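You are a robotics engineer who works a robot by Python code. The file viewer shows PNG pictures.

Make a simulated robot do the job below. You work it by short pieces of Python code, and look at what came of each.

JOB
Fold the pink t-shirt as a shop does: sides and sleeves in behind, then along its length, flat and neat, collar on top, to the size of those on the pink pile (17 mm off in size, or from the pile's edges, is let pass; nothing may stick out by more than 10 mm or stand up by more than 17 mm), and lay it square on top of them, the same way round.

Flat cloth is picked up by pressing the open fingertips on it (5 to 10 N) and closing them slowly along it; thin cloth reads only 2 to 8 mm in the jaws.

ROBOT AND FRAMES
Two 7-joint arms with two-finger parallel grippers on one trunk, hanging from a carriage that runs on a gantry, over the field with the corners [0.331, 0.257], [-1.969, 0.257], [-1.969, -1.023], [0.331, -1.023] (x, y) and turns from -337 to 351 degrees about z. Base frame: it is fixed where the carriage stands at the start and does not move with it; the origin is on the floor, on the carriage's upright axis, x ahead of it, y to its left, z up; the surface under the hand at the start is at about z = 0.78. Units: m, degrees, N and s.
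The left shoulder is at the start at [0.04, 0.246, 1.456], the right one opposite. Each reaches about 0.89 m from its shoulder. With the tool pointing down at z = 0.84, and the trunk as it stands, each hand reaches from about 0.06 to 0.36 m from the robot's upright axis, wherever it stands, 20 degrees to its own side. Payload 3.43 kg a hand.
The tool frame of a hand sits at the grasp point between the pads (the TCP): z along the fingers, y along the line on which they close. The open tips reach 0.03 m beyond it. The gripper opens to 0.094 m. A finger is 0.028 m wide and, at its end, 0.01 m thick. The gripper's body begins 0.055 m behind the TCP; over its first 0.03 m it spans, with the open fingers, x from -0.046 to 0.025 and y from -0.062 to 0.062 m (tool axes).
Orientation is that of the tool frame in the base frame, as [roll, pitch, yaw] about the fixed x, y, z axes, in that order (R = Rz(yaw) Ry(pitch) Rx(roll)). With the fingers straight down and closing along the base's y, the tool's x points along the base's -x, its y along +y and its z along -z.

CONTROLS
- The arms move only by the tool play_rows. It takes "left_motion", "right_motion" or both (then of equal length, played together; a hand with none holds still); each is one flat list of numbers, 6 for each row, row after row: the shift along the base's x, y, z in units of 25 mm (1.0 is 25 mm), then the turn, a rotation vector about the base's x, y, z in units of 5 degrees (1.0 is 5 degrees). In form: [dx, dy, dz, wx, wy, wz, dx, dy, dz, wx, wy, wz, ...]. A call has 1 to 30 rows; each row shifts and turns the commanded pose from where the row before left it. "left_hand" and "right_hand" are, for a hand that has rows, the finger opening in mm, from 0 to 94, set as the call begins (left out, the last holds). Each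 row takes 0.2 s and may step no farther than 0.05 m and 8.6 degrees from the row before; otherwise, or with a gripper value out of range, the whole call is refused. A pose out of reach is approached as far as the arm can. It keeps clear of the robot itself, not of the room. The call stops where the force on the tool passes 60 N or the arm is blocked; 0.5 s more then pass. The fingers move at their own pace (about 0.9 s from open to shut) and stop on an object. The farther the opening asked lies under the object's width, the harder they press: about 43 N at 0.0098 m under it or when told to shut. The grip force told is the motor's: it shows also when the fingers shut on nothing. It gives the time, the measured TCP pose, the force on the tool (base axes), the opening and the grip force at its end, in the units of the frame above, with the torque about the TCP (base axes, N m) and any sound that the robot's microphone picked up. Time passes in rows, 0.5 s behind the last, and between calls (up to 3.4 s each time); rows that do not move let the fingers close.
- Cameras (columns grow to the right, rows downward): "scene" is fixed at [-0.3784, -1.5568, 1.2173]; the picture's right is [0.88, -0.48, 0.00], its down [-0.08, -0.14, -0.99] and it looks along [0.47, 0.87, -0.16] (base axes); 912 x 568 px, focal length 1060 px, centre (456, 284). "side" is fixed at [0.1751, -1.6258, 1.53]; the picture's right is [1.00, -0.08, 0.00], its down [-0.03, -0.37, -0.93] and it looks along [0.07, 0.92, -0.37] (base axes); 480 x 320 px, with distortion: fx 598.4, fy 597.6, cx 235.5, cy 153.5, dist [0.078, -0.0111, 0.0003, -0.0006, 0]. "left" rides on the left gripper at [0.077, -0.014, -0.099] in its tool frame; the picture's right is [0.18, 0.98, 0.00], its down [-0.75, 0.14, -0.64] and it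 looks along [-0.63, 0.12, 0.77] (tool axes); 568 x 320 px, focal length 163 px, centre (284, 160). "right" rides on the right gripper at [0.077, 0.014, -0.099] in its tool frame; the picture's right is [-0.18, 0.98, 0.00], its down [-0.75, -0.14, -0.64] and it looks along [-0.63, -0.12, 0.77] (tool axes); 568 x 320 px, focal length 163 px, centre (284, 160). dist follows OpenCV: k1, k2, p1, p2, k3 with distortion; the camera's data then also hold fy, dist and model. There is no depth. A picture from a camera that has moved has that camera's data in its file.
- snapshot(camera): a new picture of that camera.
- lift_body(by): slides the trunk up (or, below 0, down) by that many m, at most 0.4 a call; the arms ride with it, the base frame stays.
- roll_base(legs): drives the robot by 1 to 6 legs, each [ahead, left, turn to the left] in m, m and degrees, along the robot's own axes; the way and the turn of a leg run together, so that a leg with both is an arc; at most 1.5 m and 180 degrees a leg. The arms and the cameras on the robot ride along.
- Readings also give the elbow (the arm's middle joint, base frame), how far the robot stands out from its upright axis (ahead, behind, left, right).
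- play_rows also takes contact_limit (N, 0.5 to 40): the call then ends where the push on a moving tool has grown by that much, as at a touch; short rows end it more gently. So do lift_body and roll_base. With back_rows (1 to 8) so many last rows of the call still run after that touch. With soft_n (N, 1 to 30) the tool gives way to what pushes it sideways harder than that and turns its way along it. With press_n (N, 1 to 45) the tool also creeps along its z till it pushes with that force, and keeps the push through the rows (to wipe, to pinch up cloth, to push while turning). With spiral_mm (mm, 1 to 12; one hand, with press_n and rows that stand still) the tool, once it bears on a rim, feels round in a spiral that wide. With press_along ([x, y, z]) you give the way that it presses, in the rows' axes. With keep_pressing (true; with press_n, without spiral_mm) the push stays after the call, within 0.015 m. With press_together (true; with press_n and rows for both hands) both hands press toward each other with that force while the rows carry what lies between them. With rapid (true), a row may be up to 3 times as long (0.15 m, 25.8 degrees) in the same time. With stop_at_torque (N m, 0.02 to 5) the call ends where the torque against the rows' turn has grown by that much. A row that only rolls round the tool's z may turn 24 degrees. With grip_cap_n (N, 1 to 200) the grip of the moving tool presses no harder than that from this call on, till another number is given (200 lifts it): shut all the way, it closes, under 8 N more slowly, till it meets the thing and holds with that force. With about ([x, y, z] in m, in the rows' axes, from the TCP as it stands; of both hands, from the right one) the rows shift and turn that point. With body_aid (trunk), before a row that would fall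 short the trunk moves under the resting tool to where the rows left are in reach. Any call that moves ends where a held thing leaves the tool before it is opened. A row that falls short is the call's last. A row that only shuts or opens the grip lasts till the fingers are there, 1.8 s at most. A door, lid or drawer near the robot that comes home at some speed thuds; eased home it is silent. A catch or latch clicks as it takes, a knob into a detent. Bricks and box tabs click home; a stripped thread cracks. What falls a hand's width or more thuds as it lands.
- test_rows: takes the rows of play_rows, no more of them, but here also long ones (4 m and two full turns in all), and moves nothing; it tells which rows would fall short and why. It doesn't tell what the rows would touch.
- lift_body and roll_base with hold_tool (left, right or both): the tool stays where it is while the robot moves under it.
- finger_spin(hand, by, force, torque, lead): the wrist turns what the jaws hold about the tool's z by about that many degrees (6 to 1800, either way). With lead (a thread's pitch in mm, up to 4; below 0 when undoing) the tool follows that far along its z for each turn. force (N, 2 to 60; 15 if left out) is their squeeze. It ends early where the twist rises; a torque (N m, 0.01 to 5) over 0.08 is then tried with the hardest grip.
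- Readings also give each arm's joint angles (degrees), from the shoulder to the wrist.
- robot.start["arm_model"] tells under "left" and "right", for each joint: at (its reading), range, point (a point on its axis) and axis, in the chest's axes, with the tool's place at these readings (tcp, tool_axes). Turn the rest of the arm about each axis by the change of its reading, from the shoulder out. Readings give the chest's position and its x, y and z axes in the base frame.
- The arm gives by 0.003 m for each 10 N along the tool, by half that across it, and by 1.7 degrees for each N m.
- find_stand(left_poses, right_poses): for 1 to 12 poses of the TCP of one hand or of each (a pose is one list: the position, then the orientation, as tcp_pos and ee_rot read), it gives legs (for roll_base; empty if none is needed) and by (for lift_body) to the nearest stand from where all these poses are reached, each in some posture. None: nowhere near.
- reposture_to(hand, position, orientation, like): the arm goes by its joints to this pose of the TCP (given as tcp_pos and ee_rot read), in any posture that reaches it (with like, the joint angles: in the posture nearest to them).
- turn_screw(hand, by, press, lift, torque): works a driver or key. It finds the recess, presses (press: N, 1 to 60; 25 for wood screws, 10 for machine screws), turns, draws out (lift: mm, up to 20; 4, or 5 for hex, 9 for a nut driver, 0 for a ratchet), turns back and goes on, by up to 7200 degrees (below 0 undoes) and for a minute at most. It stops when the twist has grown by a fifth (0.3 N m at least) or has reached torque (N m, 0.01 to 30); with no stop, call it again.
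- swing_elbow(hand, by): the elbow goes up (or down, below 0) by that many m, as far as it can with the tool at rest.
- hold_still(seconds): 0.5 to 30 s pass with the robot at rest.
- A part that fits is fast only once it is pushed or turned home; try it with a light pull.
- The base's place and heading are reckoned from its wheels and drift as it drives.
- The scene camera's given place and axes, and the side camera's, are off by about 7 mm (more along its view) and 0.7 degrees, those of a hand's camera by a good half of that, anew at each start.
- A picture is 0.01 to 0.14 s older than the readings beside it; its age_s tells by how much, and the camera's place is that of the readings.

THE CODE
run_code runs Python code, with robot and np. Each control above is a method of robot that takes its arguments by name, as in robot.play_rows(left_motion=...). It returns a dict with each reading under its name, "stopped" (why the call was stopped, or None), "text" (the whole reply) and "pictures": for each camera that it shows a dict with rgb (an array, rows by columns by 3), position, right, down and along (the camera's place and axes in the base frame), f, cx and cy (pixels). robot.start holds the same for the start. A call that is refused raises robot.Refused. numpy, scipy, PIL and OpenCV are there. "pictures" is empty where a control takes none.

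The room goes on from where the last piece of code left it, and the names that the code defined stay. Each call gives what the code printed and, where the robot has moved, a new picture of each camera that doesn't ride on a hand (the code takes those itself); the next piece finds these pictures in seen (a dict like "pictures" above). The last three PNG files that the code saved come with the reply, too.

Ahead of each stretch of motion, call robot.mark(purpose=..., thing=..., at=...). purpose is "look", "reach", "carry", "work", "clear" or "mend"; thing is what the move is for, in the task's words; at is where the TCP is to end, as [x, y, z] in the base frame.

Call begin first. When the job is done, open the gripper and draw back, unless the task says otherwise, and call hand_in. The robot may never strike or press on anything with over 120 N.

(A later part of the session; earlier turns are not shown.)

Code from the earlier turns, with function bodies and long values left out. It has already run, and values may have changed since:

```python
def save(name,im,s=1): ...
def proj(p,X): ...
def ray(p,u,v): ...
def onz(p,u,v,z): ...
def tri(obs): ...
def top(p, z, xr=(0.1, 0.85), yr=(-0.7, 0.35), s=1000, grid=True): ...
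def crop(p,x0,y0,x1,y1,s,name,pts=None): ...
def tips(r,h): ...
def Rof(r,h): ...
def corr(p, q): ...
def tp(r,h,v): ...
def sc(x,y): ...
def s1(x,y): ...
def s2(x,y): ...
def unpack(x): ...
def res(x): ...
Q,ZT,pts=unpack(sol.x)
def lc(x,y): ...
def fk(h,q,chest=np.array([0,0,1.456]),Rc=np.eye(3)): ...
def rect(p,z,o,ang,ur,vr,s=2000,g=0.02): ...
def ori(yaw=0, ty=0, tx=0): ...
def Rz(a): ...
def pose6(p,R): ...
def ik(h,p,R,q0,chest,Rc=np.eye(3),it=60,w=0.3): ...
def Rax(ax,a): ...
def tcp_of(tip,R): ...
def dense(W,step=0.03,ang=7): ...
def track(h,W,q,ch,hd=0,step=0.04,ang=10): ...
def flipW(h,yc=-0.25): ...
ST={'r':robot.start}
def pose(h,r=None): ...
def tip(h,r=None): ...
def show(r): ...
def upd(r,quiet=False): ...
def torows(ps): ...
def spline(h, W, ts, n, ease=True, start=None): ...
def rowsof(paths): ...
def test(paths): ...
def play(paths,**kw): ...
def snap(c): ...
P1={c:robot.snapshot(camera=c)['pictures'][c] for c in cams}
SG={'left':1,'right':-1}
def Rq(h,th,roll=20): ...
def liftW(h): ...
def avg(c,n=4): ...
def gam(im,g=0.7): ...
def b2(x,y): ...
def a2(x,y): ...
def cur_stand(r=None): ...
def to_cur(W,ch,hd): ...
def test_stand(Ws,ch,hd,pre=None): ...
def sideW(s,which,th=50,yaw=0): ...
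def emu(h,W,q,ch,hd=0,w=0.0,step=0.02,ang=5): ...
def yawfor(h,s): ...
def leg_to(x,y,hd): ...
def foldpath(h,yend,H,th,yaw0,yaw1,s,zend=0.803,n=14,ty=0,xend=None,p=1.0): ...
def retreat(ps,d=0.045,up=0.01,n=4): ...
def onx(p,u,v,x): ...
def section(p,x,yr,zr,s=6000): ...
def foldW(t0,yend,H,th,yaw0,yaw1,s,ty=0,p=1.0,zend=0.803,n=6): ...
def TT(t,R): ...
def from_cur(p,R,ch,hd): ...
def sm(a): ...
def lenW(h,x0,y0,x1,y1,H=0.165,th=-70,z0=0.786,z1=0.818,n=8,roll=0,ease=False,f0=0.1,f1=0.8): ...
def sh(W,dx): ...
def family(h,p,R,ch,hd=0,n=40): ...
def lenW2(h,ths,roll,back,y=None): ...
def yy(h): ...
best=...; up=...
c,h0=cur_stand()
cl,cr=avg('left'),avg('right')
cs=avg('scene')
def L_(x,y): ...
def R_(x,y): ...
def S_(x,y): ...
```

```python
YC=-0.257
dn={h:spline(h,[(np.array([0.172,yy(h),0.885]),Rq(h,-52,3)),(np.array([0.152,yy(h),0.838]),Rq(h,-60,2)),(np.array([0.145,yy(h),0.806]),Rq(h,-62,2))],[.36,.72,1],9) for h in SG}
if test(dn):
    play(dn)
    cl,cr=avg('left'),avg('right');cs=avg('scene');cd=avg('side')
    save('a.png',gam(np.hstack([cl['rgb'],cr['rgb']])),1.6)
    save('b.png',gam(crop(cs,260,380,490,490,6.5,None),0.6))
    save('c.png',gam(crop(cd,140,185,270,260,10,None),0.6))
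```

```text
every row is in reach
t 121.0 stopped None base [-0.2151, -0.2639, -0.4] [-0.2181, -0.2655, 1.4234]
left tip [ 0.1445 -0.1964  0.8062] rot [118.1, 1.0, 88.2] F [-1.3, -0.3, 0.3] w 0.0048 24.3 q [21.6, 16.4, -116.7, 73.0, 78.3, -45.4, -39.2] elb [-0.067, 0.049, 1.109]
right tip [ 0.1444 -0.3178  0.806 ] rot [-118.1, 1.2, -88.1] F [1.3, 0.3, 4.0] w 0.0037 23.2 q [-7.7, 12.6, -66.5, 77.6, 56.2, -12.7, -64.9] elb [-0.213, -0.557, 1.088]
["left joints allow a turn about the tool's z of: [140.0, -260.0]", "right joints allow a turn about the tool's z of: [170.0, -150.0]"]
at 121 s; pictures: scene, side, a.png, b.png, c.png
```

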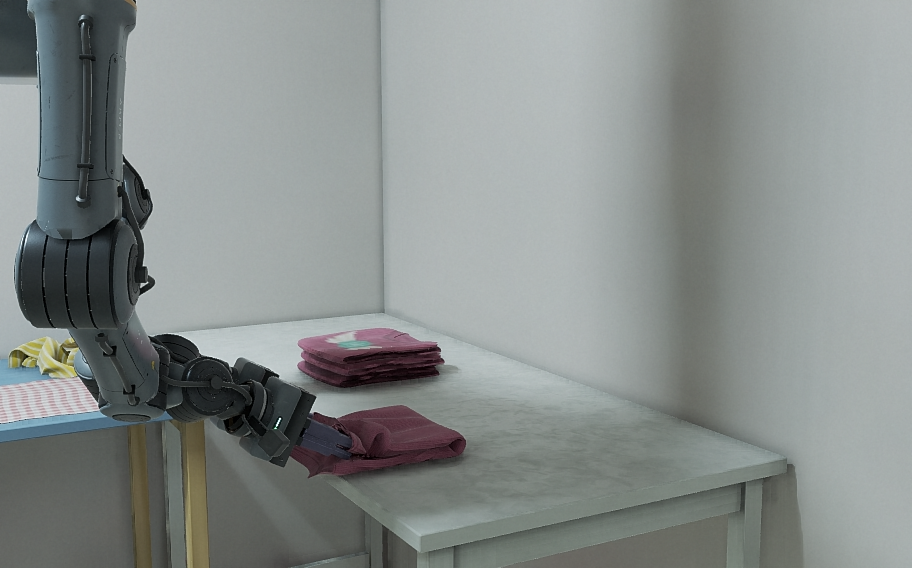

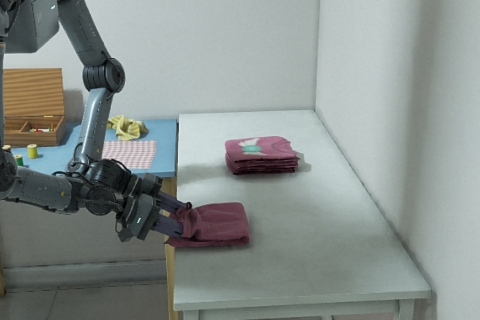

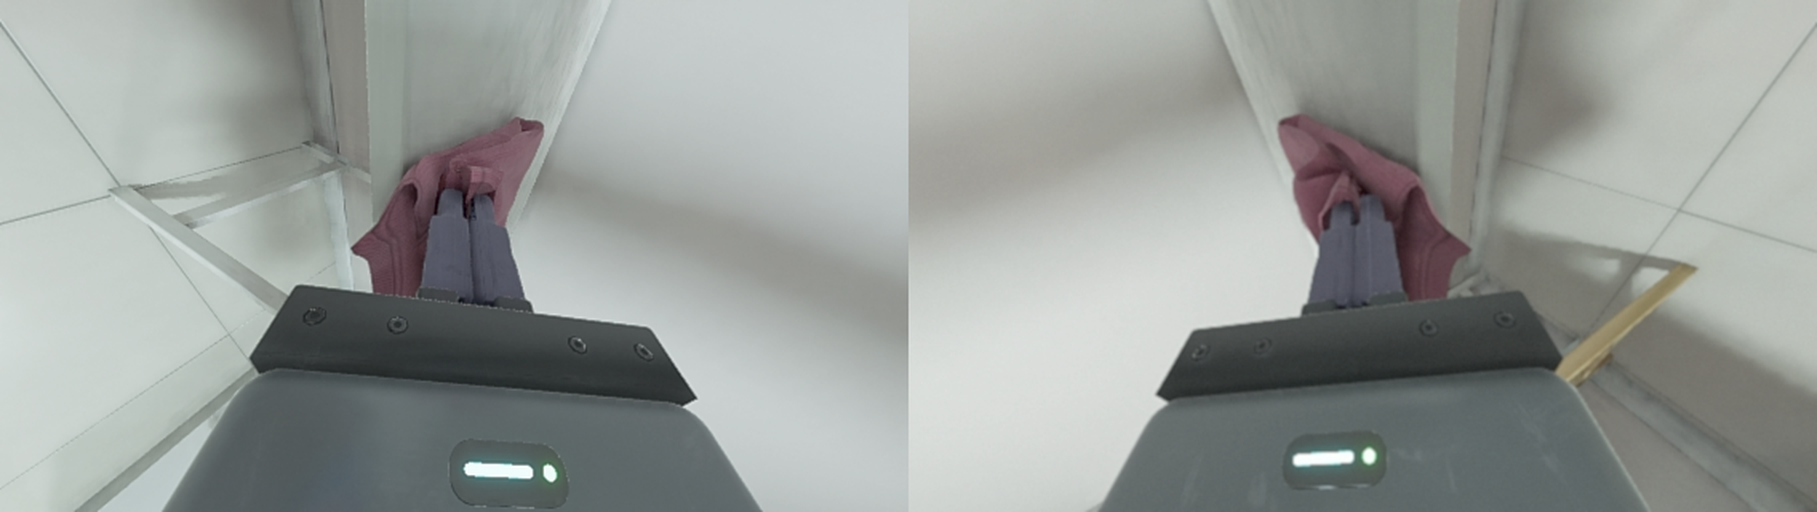

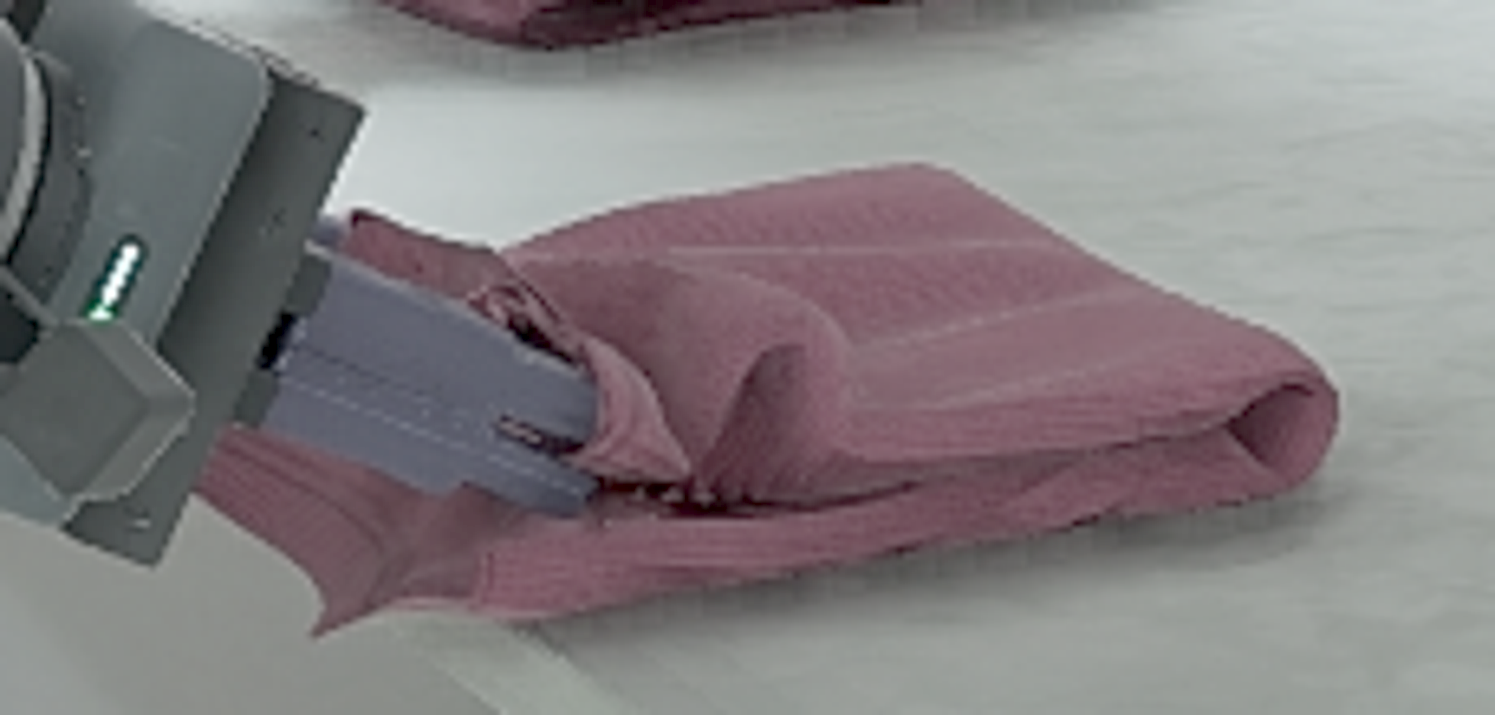

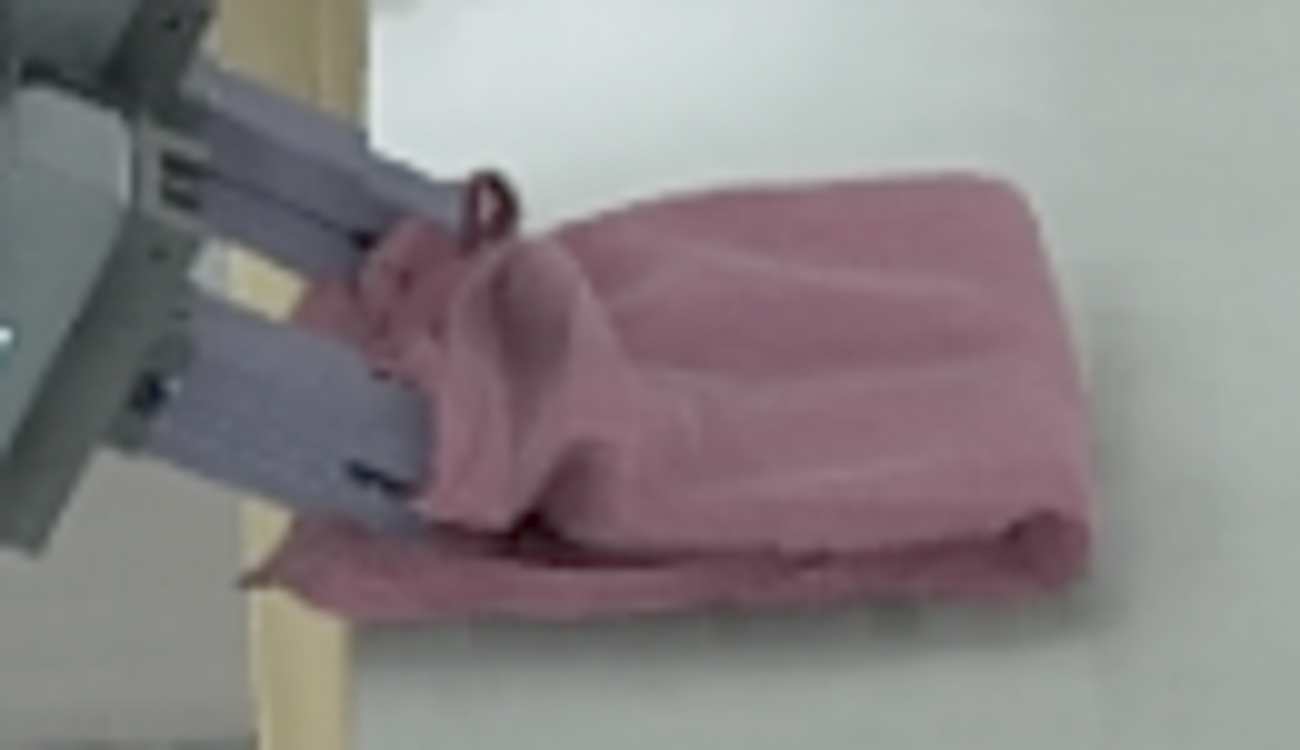

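```python
pp={}
for h in SG:
    ps=spline(h,[(np.array([0.145,yy(h),0.7925]),Rq(h,-62,2))],[1],3)
    ps+=spline(h,[(np.array([0.130,yy(h),0.7925]),Rq(h,-62,2))],[1],4,start=ps[-1])[1:]; pp[h]=ps
if test(pp):
    robot.mark(purpose='work',thing='pink t-shirt, slide it to the table edge',at=[float(v) for v in pp['left'][-1][0]])
    play(pp)
    cl,cr=avg('left'),avg('right');cs=avg('scene');cd=avg('side')
    save('a.png',gam(np.hstack([crop(cl,200,50,370,200,5,None),crop(cr,200,50,370,200,5,None)]),0.6))
    save('b.png',gam(crop(cs,260,380,490,490,6.5,None),0.6))
    save('c.png',gam(crop(cd,140,185,270,260,10,None),0.6))
```

```text
every row is in reach
t 123.0 stopped None base [-0.215, -0.2639, -0.4] [-0.2173, -0.2655, 1.4228]
left tip [ 0.1335 -0.1962  0.7955] rot [117.2, 0.9, 88.3] F [2.9, -0.2, 6.4] w 0.0048 24.6 q [14.2, 16.4, -107.3, 70.5, 76.1, -36.6, -42.5] elb [-0.104, 0.047, 1.097]
right tip [ 0.1338 -0.3177  0.795 ] rot [-117.3, 0.9, -88.2] F [3.4, 1.0, 6.0] w 0.0037 23.7 q [-8.5, 11.4, -66.8, 74.3, 57.2, -9.8, -63.6] elb [-0.218, -0.551, 1.087]
["left joints allow a turn about the tool's z of: [150.0, -260.0]", "right joints allow a turn about the tool's z of: [170.0, -150.0]"]
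at 123 s; pictures: scene, side, a.png, b.png, c.png
```

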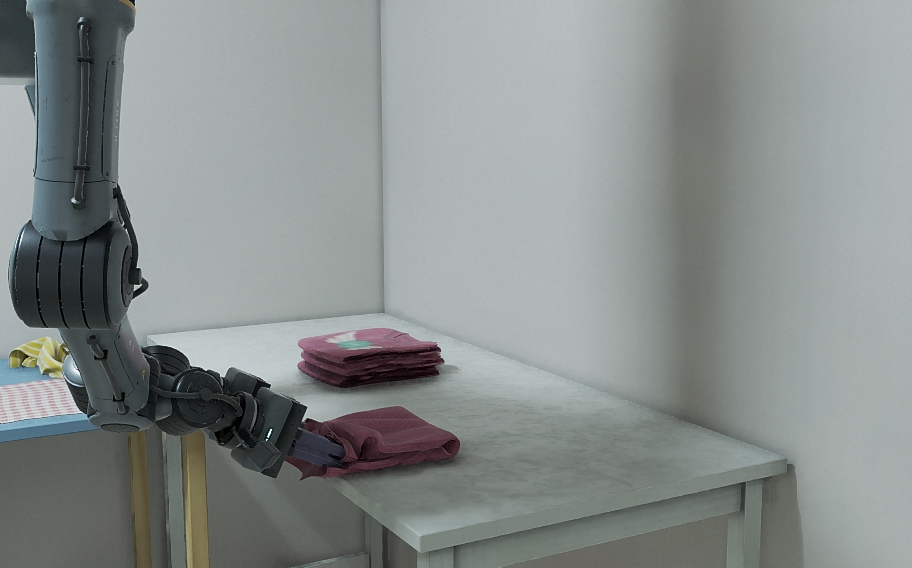

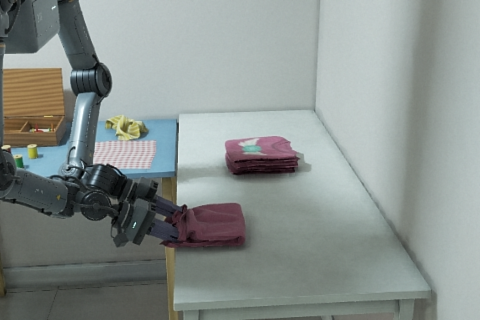

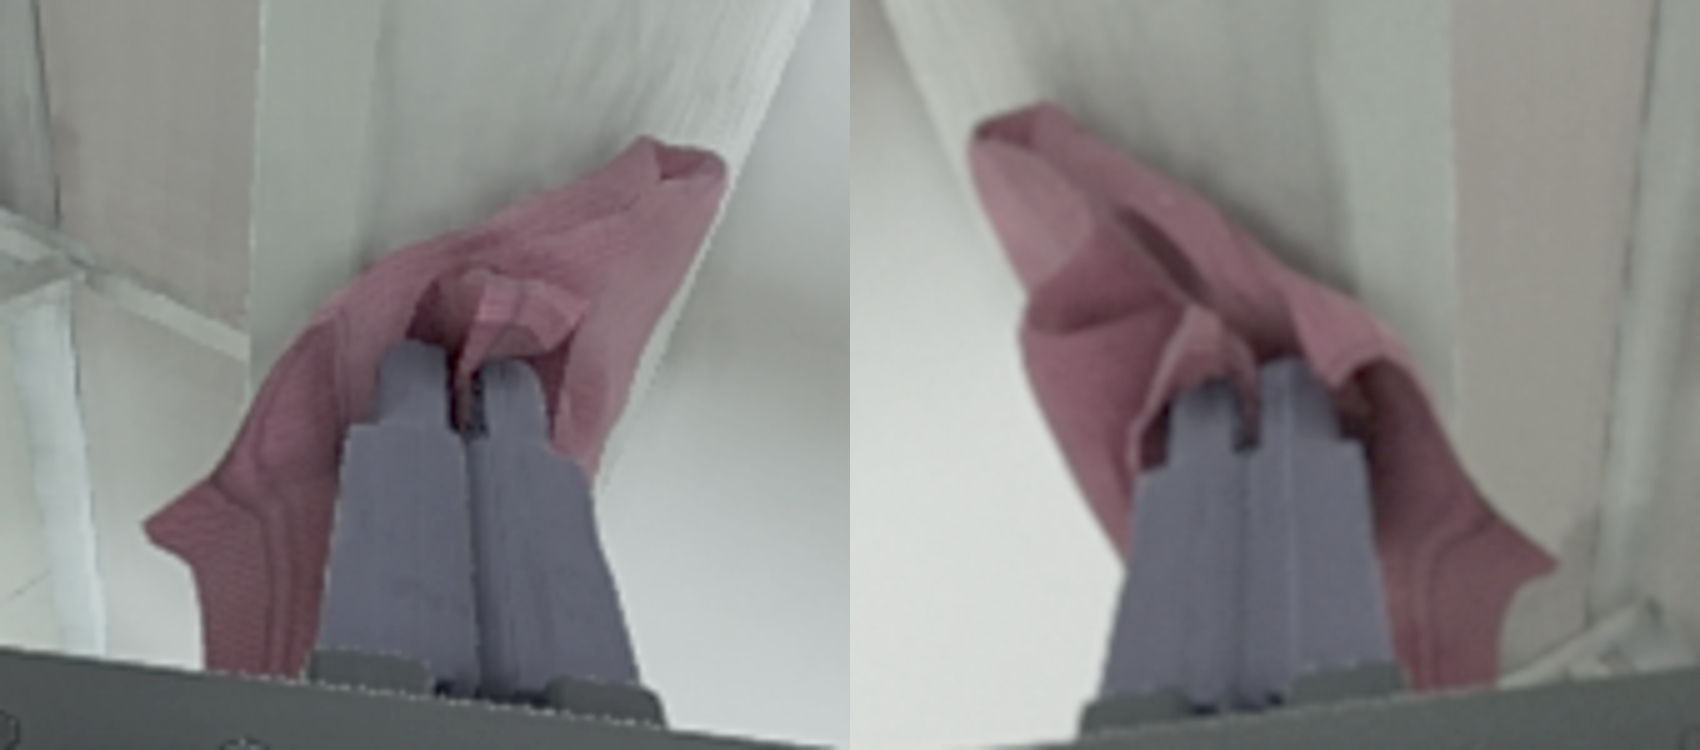

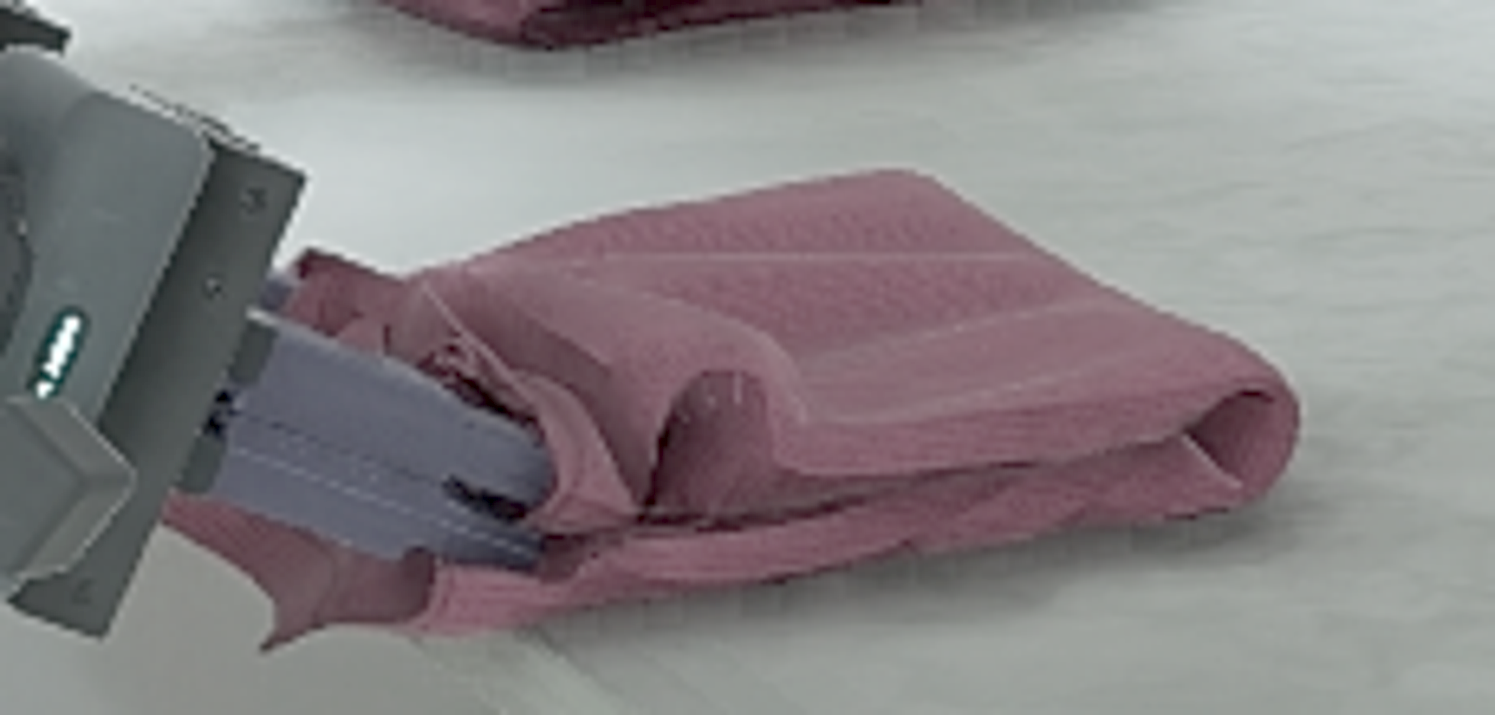

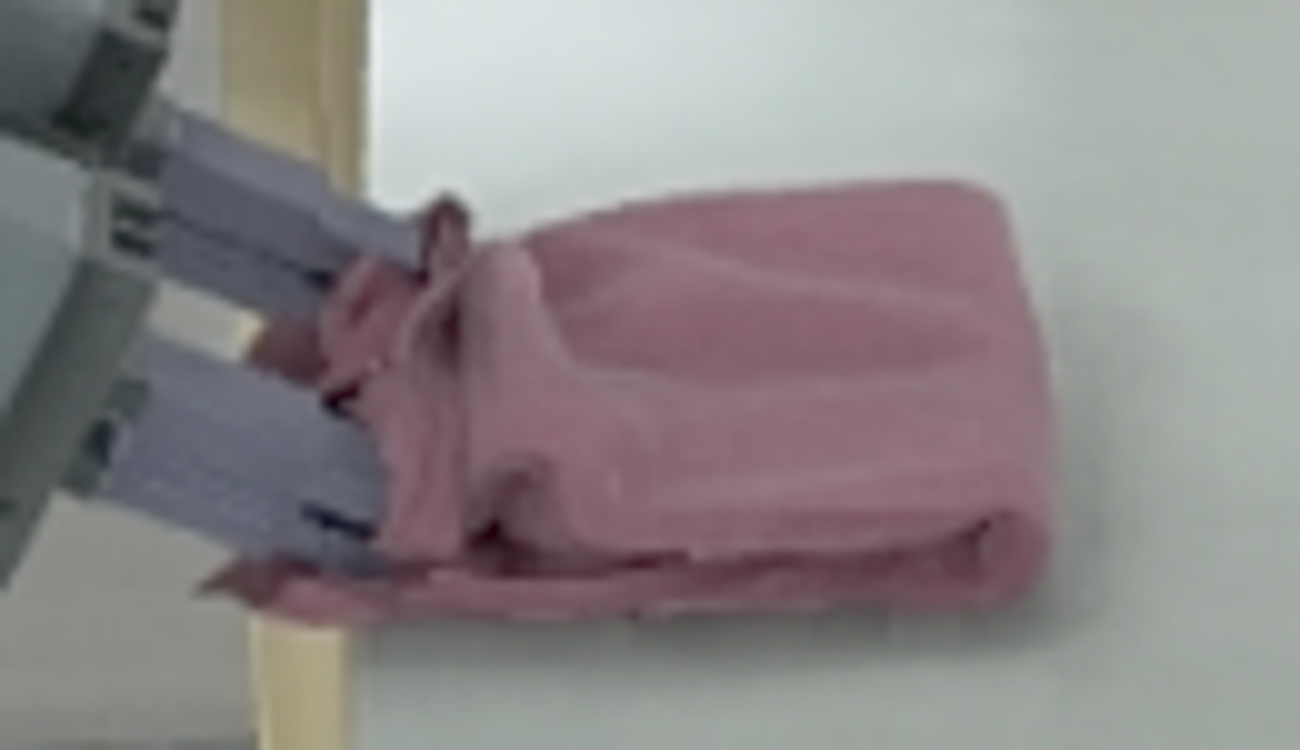

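```python
p1={h:spline(h,[(np.array([0.127,yy(h),0.814]),Rq(h,-72,2))],[1],4) for h in SG}
p2={h:[p1[h][-1]]*3+spline(h,[(np.array([0.09,yy(h),0.814]),Rq(h,-76,3)),(np.array([0.052,yy(h),0.810]),Rq(h,-82,4))],[.5,1],7,start=p1[h][-1]) for h in SG}
if test({h:p1[h]+p2[h][1:] for h in SG}):
    robot.mark(purpose='clear',thing='pink t-shirt, hem',at=[float(v) for v in p2['left'][-1][0]])
    play(p1); play(p2,left_hand=24,right_hand=24,grip_cap_n=200)
    cl,cr=avg('left'),avg('right');cs=avg('scene');cd=avg('side')
    save('a.png',gam(np.hstack([crop(cl,200,30,370,200,5,None),crop(cr,200,30,370,200,5,None)]),0.6))
    save('b.png',gam(crop(cs,250,385,480,495,6.5,None),0.6))
    save('c.png',gam(crop(cd,135,185,265,260,10,None),0.6))
```

```text
every row is in reach
t 124.5 stopped None base [-0.215, -0.2639, -0.4] [-0.2181, -0.2655, 1.4229]
left tip [ 0.124  -0.1963  0.8111] rot [108.5, 0.6, 88.0] F [-0.7, 0.2, -2.2] w 0.0048 24.0 q [7.9, 13.7, -101.8, 64.4, 81.3, -23.9, -45.8] elb [-0.136, 0.031, 1.089]
right tip [ 0.1234 -0.3187  0.8123] rot [-108.7, 0.4, -88.3] F [1.1, 1.3, 2.6] w 0.0037 22.5 q [-9.6, 9.5, -68.4, 69.6, 63.5, 0.2, -61.9] elb [-0.225, -0.539, 1.087]
["left joints allow a turn about the tool's z of: [120.0, -260.0]", "right joints allow a turn about the tool's z of: [190.0, -120.0]"]
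t 128.2 stopped None base [-0.215, -0.2639, -0.4] [-0.2182, -0.2656, 1.4231]
left tip [ 0.049  -0.1957  0.8071] rot [98.6, 0.4, 86.0] F [-0.4, -0.9, -1.2] w 0.0236 0.0 q [-8.9, 6.4, -84.4, 49.2, 83.4, 6.6, -43.3] elb [-0.226, -0.013, 1.087]
right tip [ 0.0491 -0.3204  0.8073] rot [-98.6, 0.2, -86.3] F [0.7, 0.8, 2.9] w 0.0238 0.0 q [-16.6, 3.1, -65.4, 54.0, 71.3, 23.0, -53.5] elb [-0.264, -0.501, 1.094]
["left joints allow a turn about the tool's z of: [130.0, -270.0]", "right joints allow a turn about the tool's z of: [190.0, -130.0]"]
at 128 s; pictures: scene, side, a.png, b.png, c.png
```

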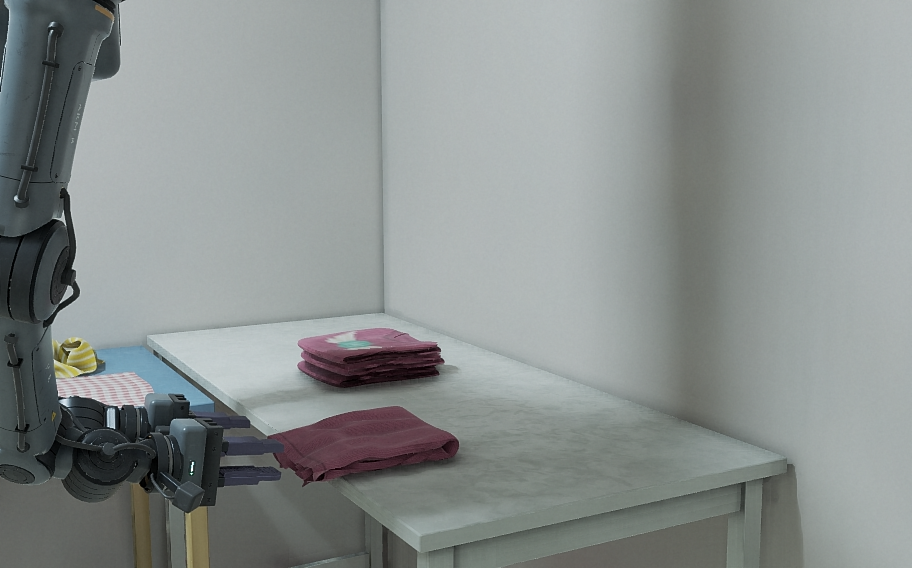

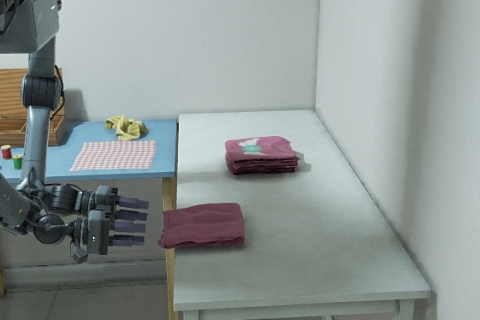

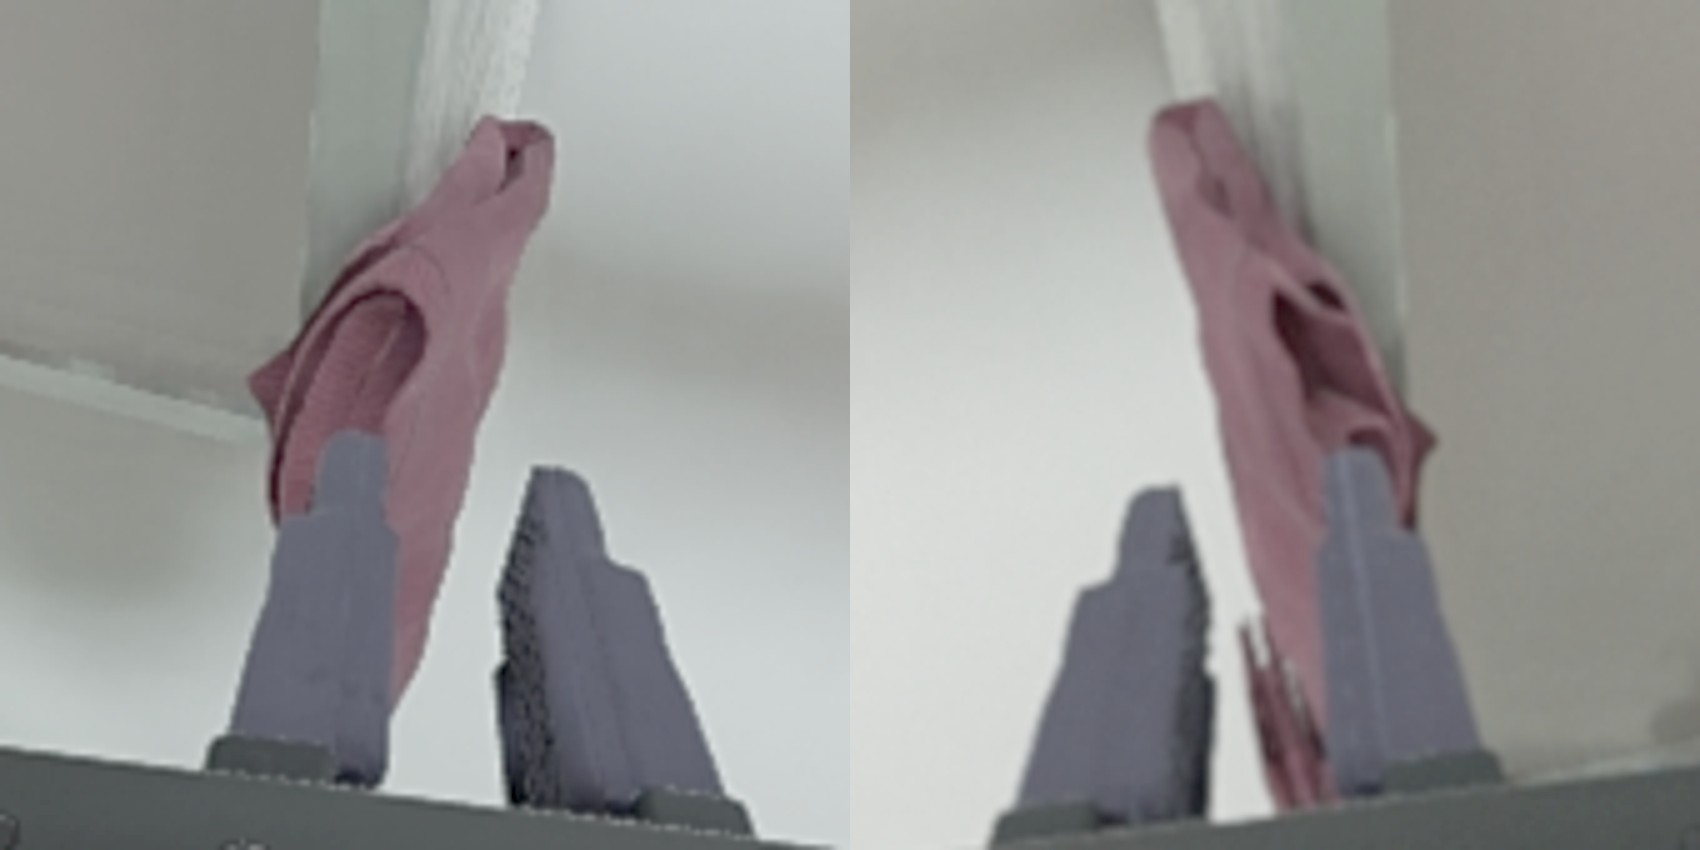

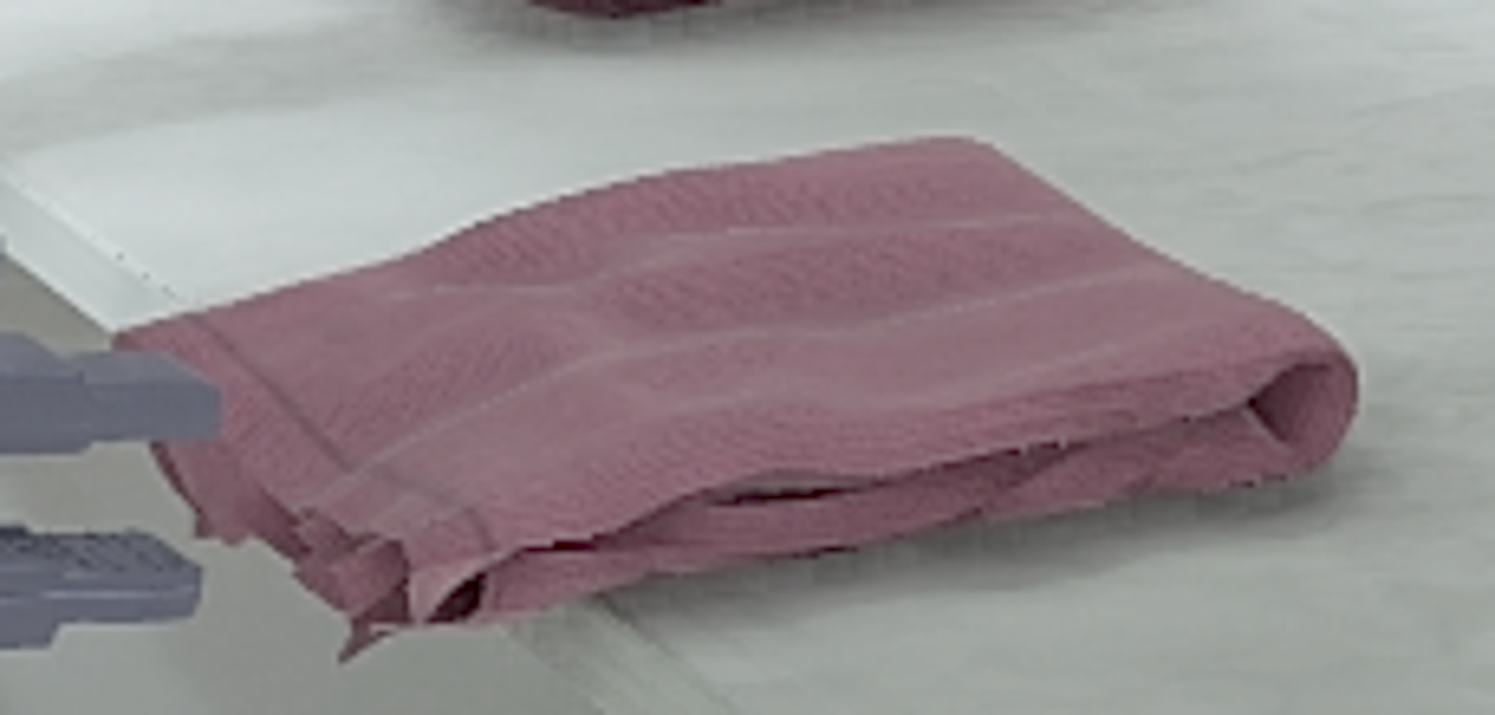

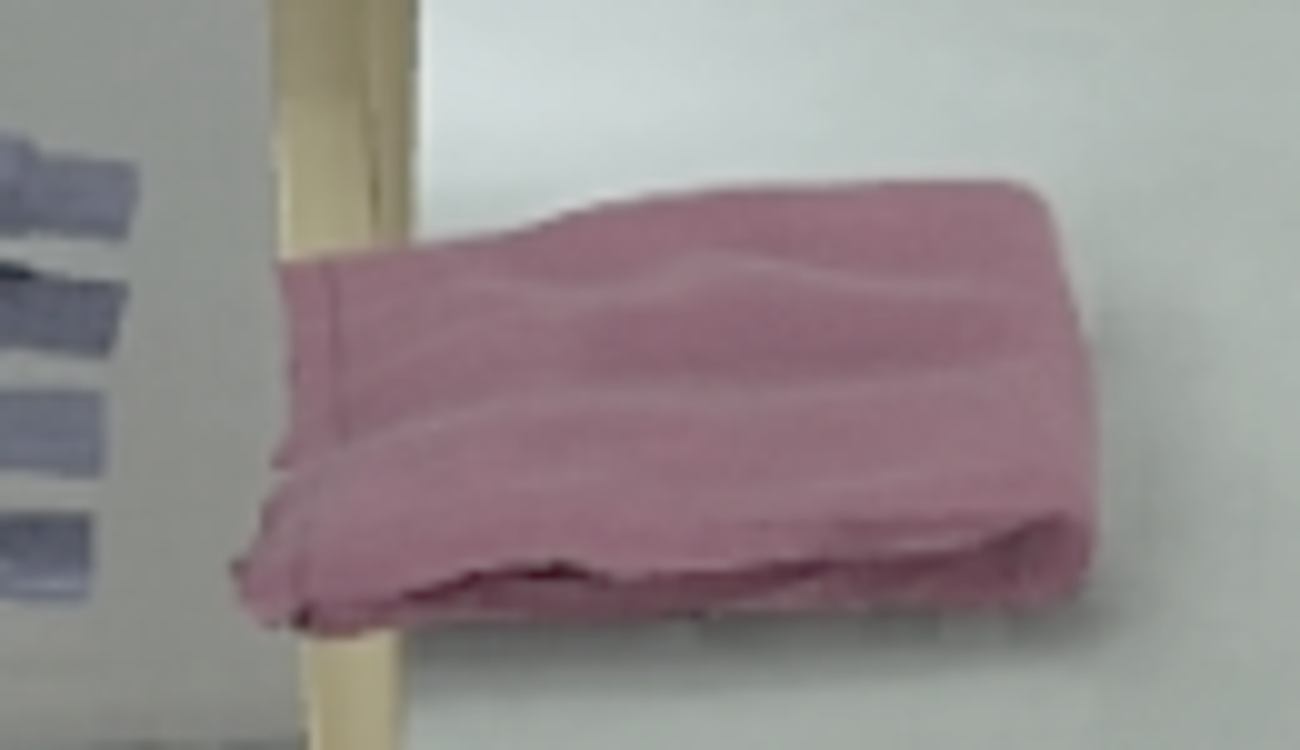

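```python
def La(x,y): return (cl,200+x/5,30+y/5)
def Ra(x,y): return (cr,200+(x-850)/5,30+y/5)
def Sb(x,y): return (cs,250+x/6.5,385+y/6.5)
def Dc(x,y): return (cd,135+x/10,185+y/10)
print('tipR',tri([Ra(1436,440),Sb(340,662),Dc(232,570)]))
print('tipL',tri([La(247,378),Sb(197,537)]))
print('hemL',tri([La(405,290),Sb(112,342),Dc(277,263)]))
print('hemR',tri([Ra(1278,288),Sb(415,580)]))
print('hemR2',tri([Ra(1345,318),Sb(420,620),Dc(262,622)]))
print('foldR',tri([Sb(1358,390),Dc(1092,545)]),'foldL',tri([Sb(975,142),Dc(1030,190)]))
save('a.png',gam(np.hstack([top(c,0.795,xr=(0.04,0.34),yr=(-0.39,-0.12),s=3000) for c in(cs,cd)]),0.6))
```

```text
tipR (array([ 0.079 , -0.3123,  0.7685]), [array([-2.1,  2.4]), array([-1.7, -4.3]), array([0.8, 3.7])])
tipL (array([ 0.0929, -0.1976,  0.7533]), [array([-0.6,  0.1]), array([ 0.1, -0.5])])
hemL (array([ 0.0849, -0.1669,  0.7878]), [array([1.2, 0. ]), array([-0.5,  0.4]), array([0.2, 0.3])])
hemR (array([ 0.0809, -0.3537,  0.793 ]), [array([ 1.3, -0.9]), array([-0.2, -1.2])])
hemR2 (array([ 0.0862, -0.3425,  0.7807]), [array([ 0.7, -0.2]), array([-0.1, -1.2]), array([0. , 0.3])])
foldR (array([ 0.2879, -0.3517,  0.7967]), [array([-0. , -0.1]), array([0., 0.])]) foldL (array([ 0.287 , -0.1774,  0.8068]), [array([0.4, 0.6]), array([-0.2, -0.4])])
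at 128 s; pictures: a.png
```

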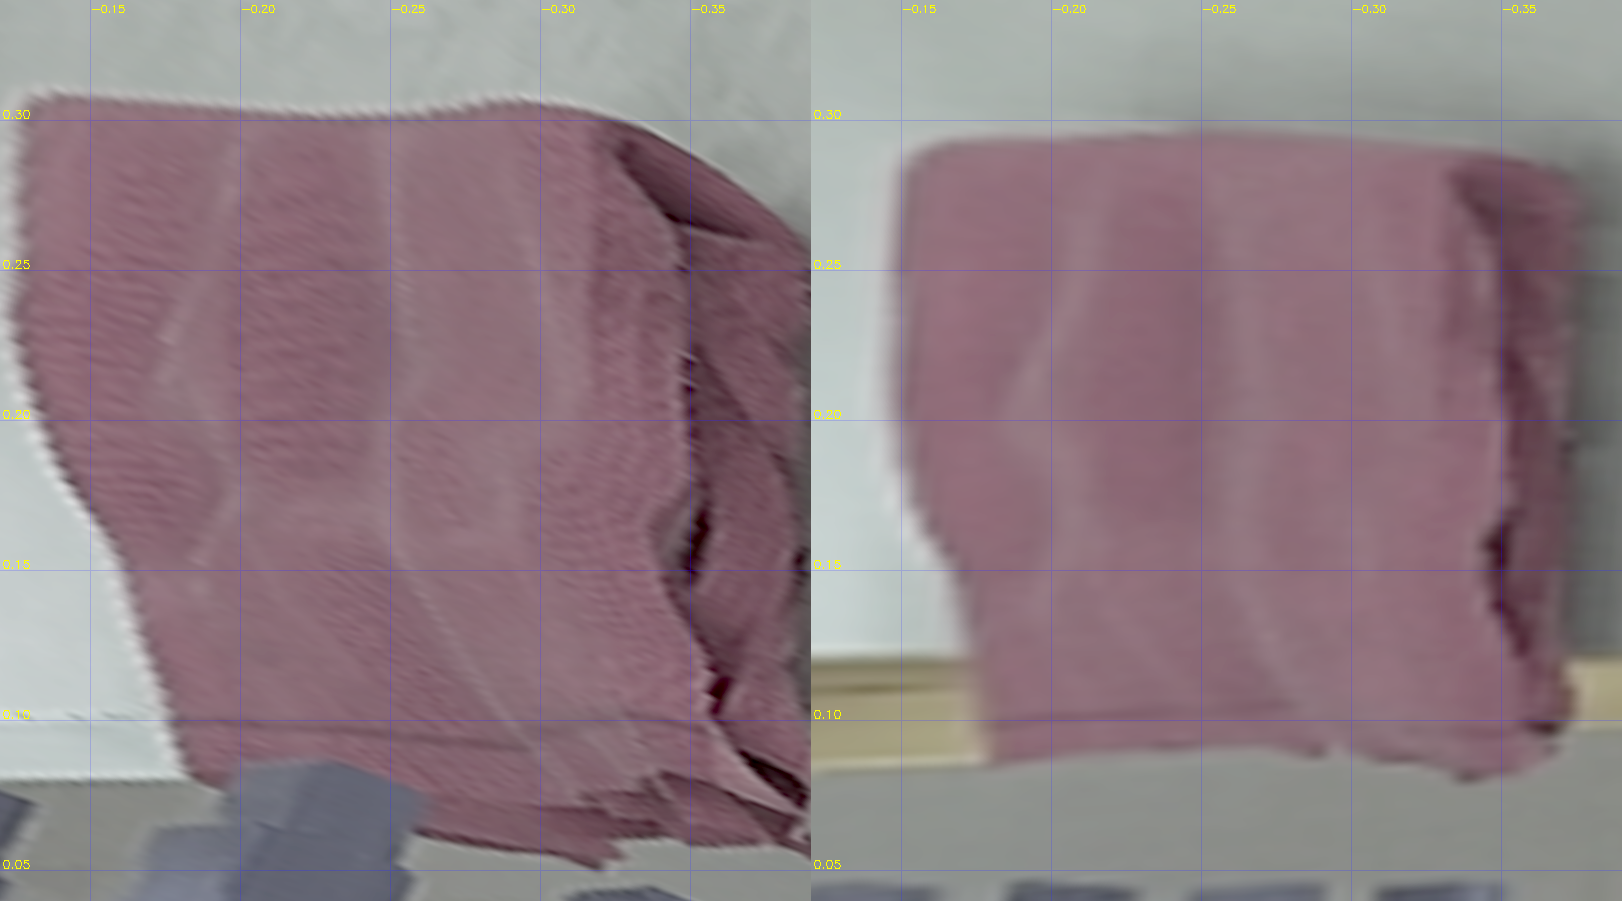

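```python
p1l=corr(P1['left'],Q['left'])
save('a.png',gam(crop(p1l,410,40,568,190,8,None),0.55))
save('b.png',gam(crop(avg('scene',8),370,320,460,390,16,None),0.55))
def RZ(h,th,roll=0,yaw=0): return Rz(yaw)@Rq(h,th,roll)
YC=-0.259; dy=0.060
c,h0=cur_stand()
def chain(h,stands):
    out=[]
    for (ch,hd),W in stands: out+=to_cur(W,ch,hd)
    return out
PC=np.array([0.385,0.152]); PA_=5.0
def pw(u,v,z): return np.r_[PC+Rz(PA_)[:2,:2]@np.array([u,v]),z]
for lift,xb,thh,the in((0.13,0.11,-10,30),(0.13,0.10,-25,25),(0.10,0.09,-30,25),(0.16,0.13,-10,30)):
    kw={}
    for h in SG:
        s=SG[h]
        A=[TT([0.052,yy(h),0.772],Rq(h,-88,4)),TT([0.116,yy(h),0.772],Rq(h,-88,4)),TT([0.116,yy(h),0.795],Rq(h,-88,4)),TT([0.13,yy(h),0.85],Rq(h,-60,4))]
        B=[TT([0.15,yy(h),1.055],Rq(h,thh,4))]
        Cc=[TT(pw(-0.105,s*dy,1.05),RZ(h,thh,4,PA_)),TT(pw(0,s*dy,0.95),RZ(h,(thh+the)/2,4,PA_)),TT(pw(0.07,s*dy,0.86),RZ(h,the,4,PA_)),TT(pw(0.12,s*dy,0.87),RZ(h,the-10,4,PA_))]
        kw[h+'_motion']=torows([pose(h)]+A+to_cur(B,c+[0,0,lift],h0)+to_cur(Cc,[xb,0.128,c[2]+lift],PA_))
    print(lift,xb,thh,the,robot.test_rows(**kw)['text'])
```

```text
0.13 0.11 -10 30 left hand would fall short: row 1, 2, 3, 8 (row 1: the arm would meet the robot's body; short by 0.019 m and 3.0 degrees; another posture of the arm reaches the last pose; with body_aid the robot looks for a place from which the rows are in reach)
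right hand would fall short: row 1, 2, 3, 8 (row 1: the arm would meet the robot's body; short by 0.017 m and 3.0 degrees; another posture of the arm reaches the last pose; with body_aid the robot looks for a place from which the rows are in reach)
0.13 0.1 -25 25 left hand would fall short: row 1, 2, 3, 8 (row 1: the arm would meet the robot's body; short by 0.019 m and 3.0 degrees; another posture of the arm reaches the last pose; with body_aid the robot looks for a place from which the rows are in reach)
right hand would fall short: row 1, 2, 3, 8 (row 1: the arm would meet the robot's body; short by 0.017 m and 3.0 degrees; another posture of the arm reaches the last pose; with body_aid the robot looks for a place from which the rows are in reach)
0.1 0.09 -30 25 left hand would fall short: row 1, 2, 3, 8 (row 1: the arm would meet the robot's body; short by 0.019 m and 3.0 degrees; another posture of the arm reaches the last pose; with body_aid the robot looks for a place from which the rows are in reach)
right hand would fall short: row 1, 2, 3, 7, 8, 9 (row 1: the arm would meet the robot's body; short by 0.017 m and 3.0 degrees; another posture of the arm reaches the last pose; with body_aid the robot looks for a place from which the rows are in reach)
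0.16 0.13 -10 30 left hand would fall short: row 1, 2, 3, 8 (row 1: the arm would meet the robot's body; short by 0.019 m and 3.0 degrees; another posture of the arm reaches the last pose; with body_aid the robot looks for a place from which the rows are in reach)
right hand would fall short: row 1, 2, 3, 8 (row 1: the arm would meet the robot's body; short by 0.017 m and 3.0 degrees; another posture of the arm reaches the last pose; with body_aid the robot looks for a place from which the rows are in reach)
at 128 s; pictures: scene, side, a.png, b.png
```

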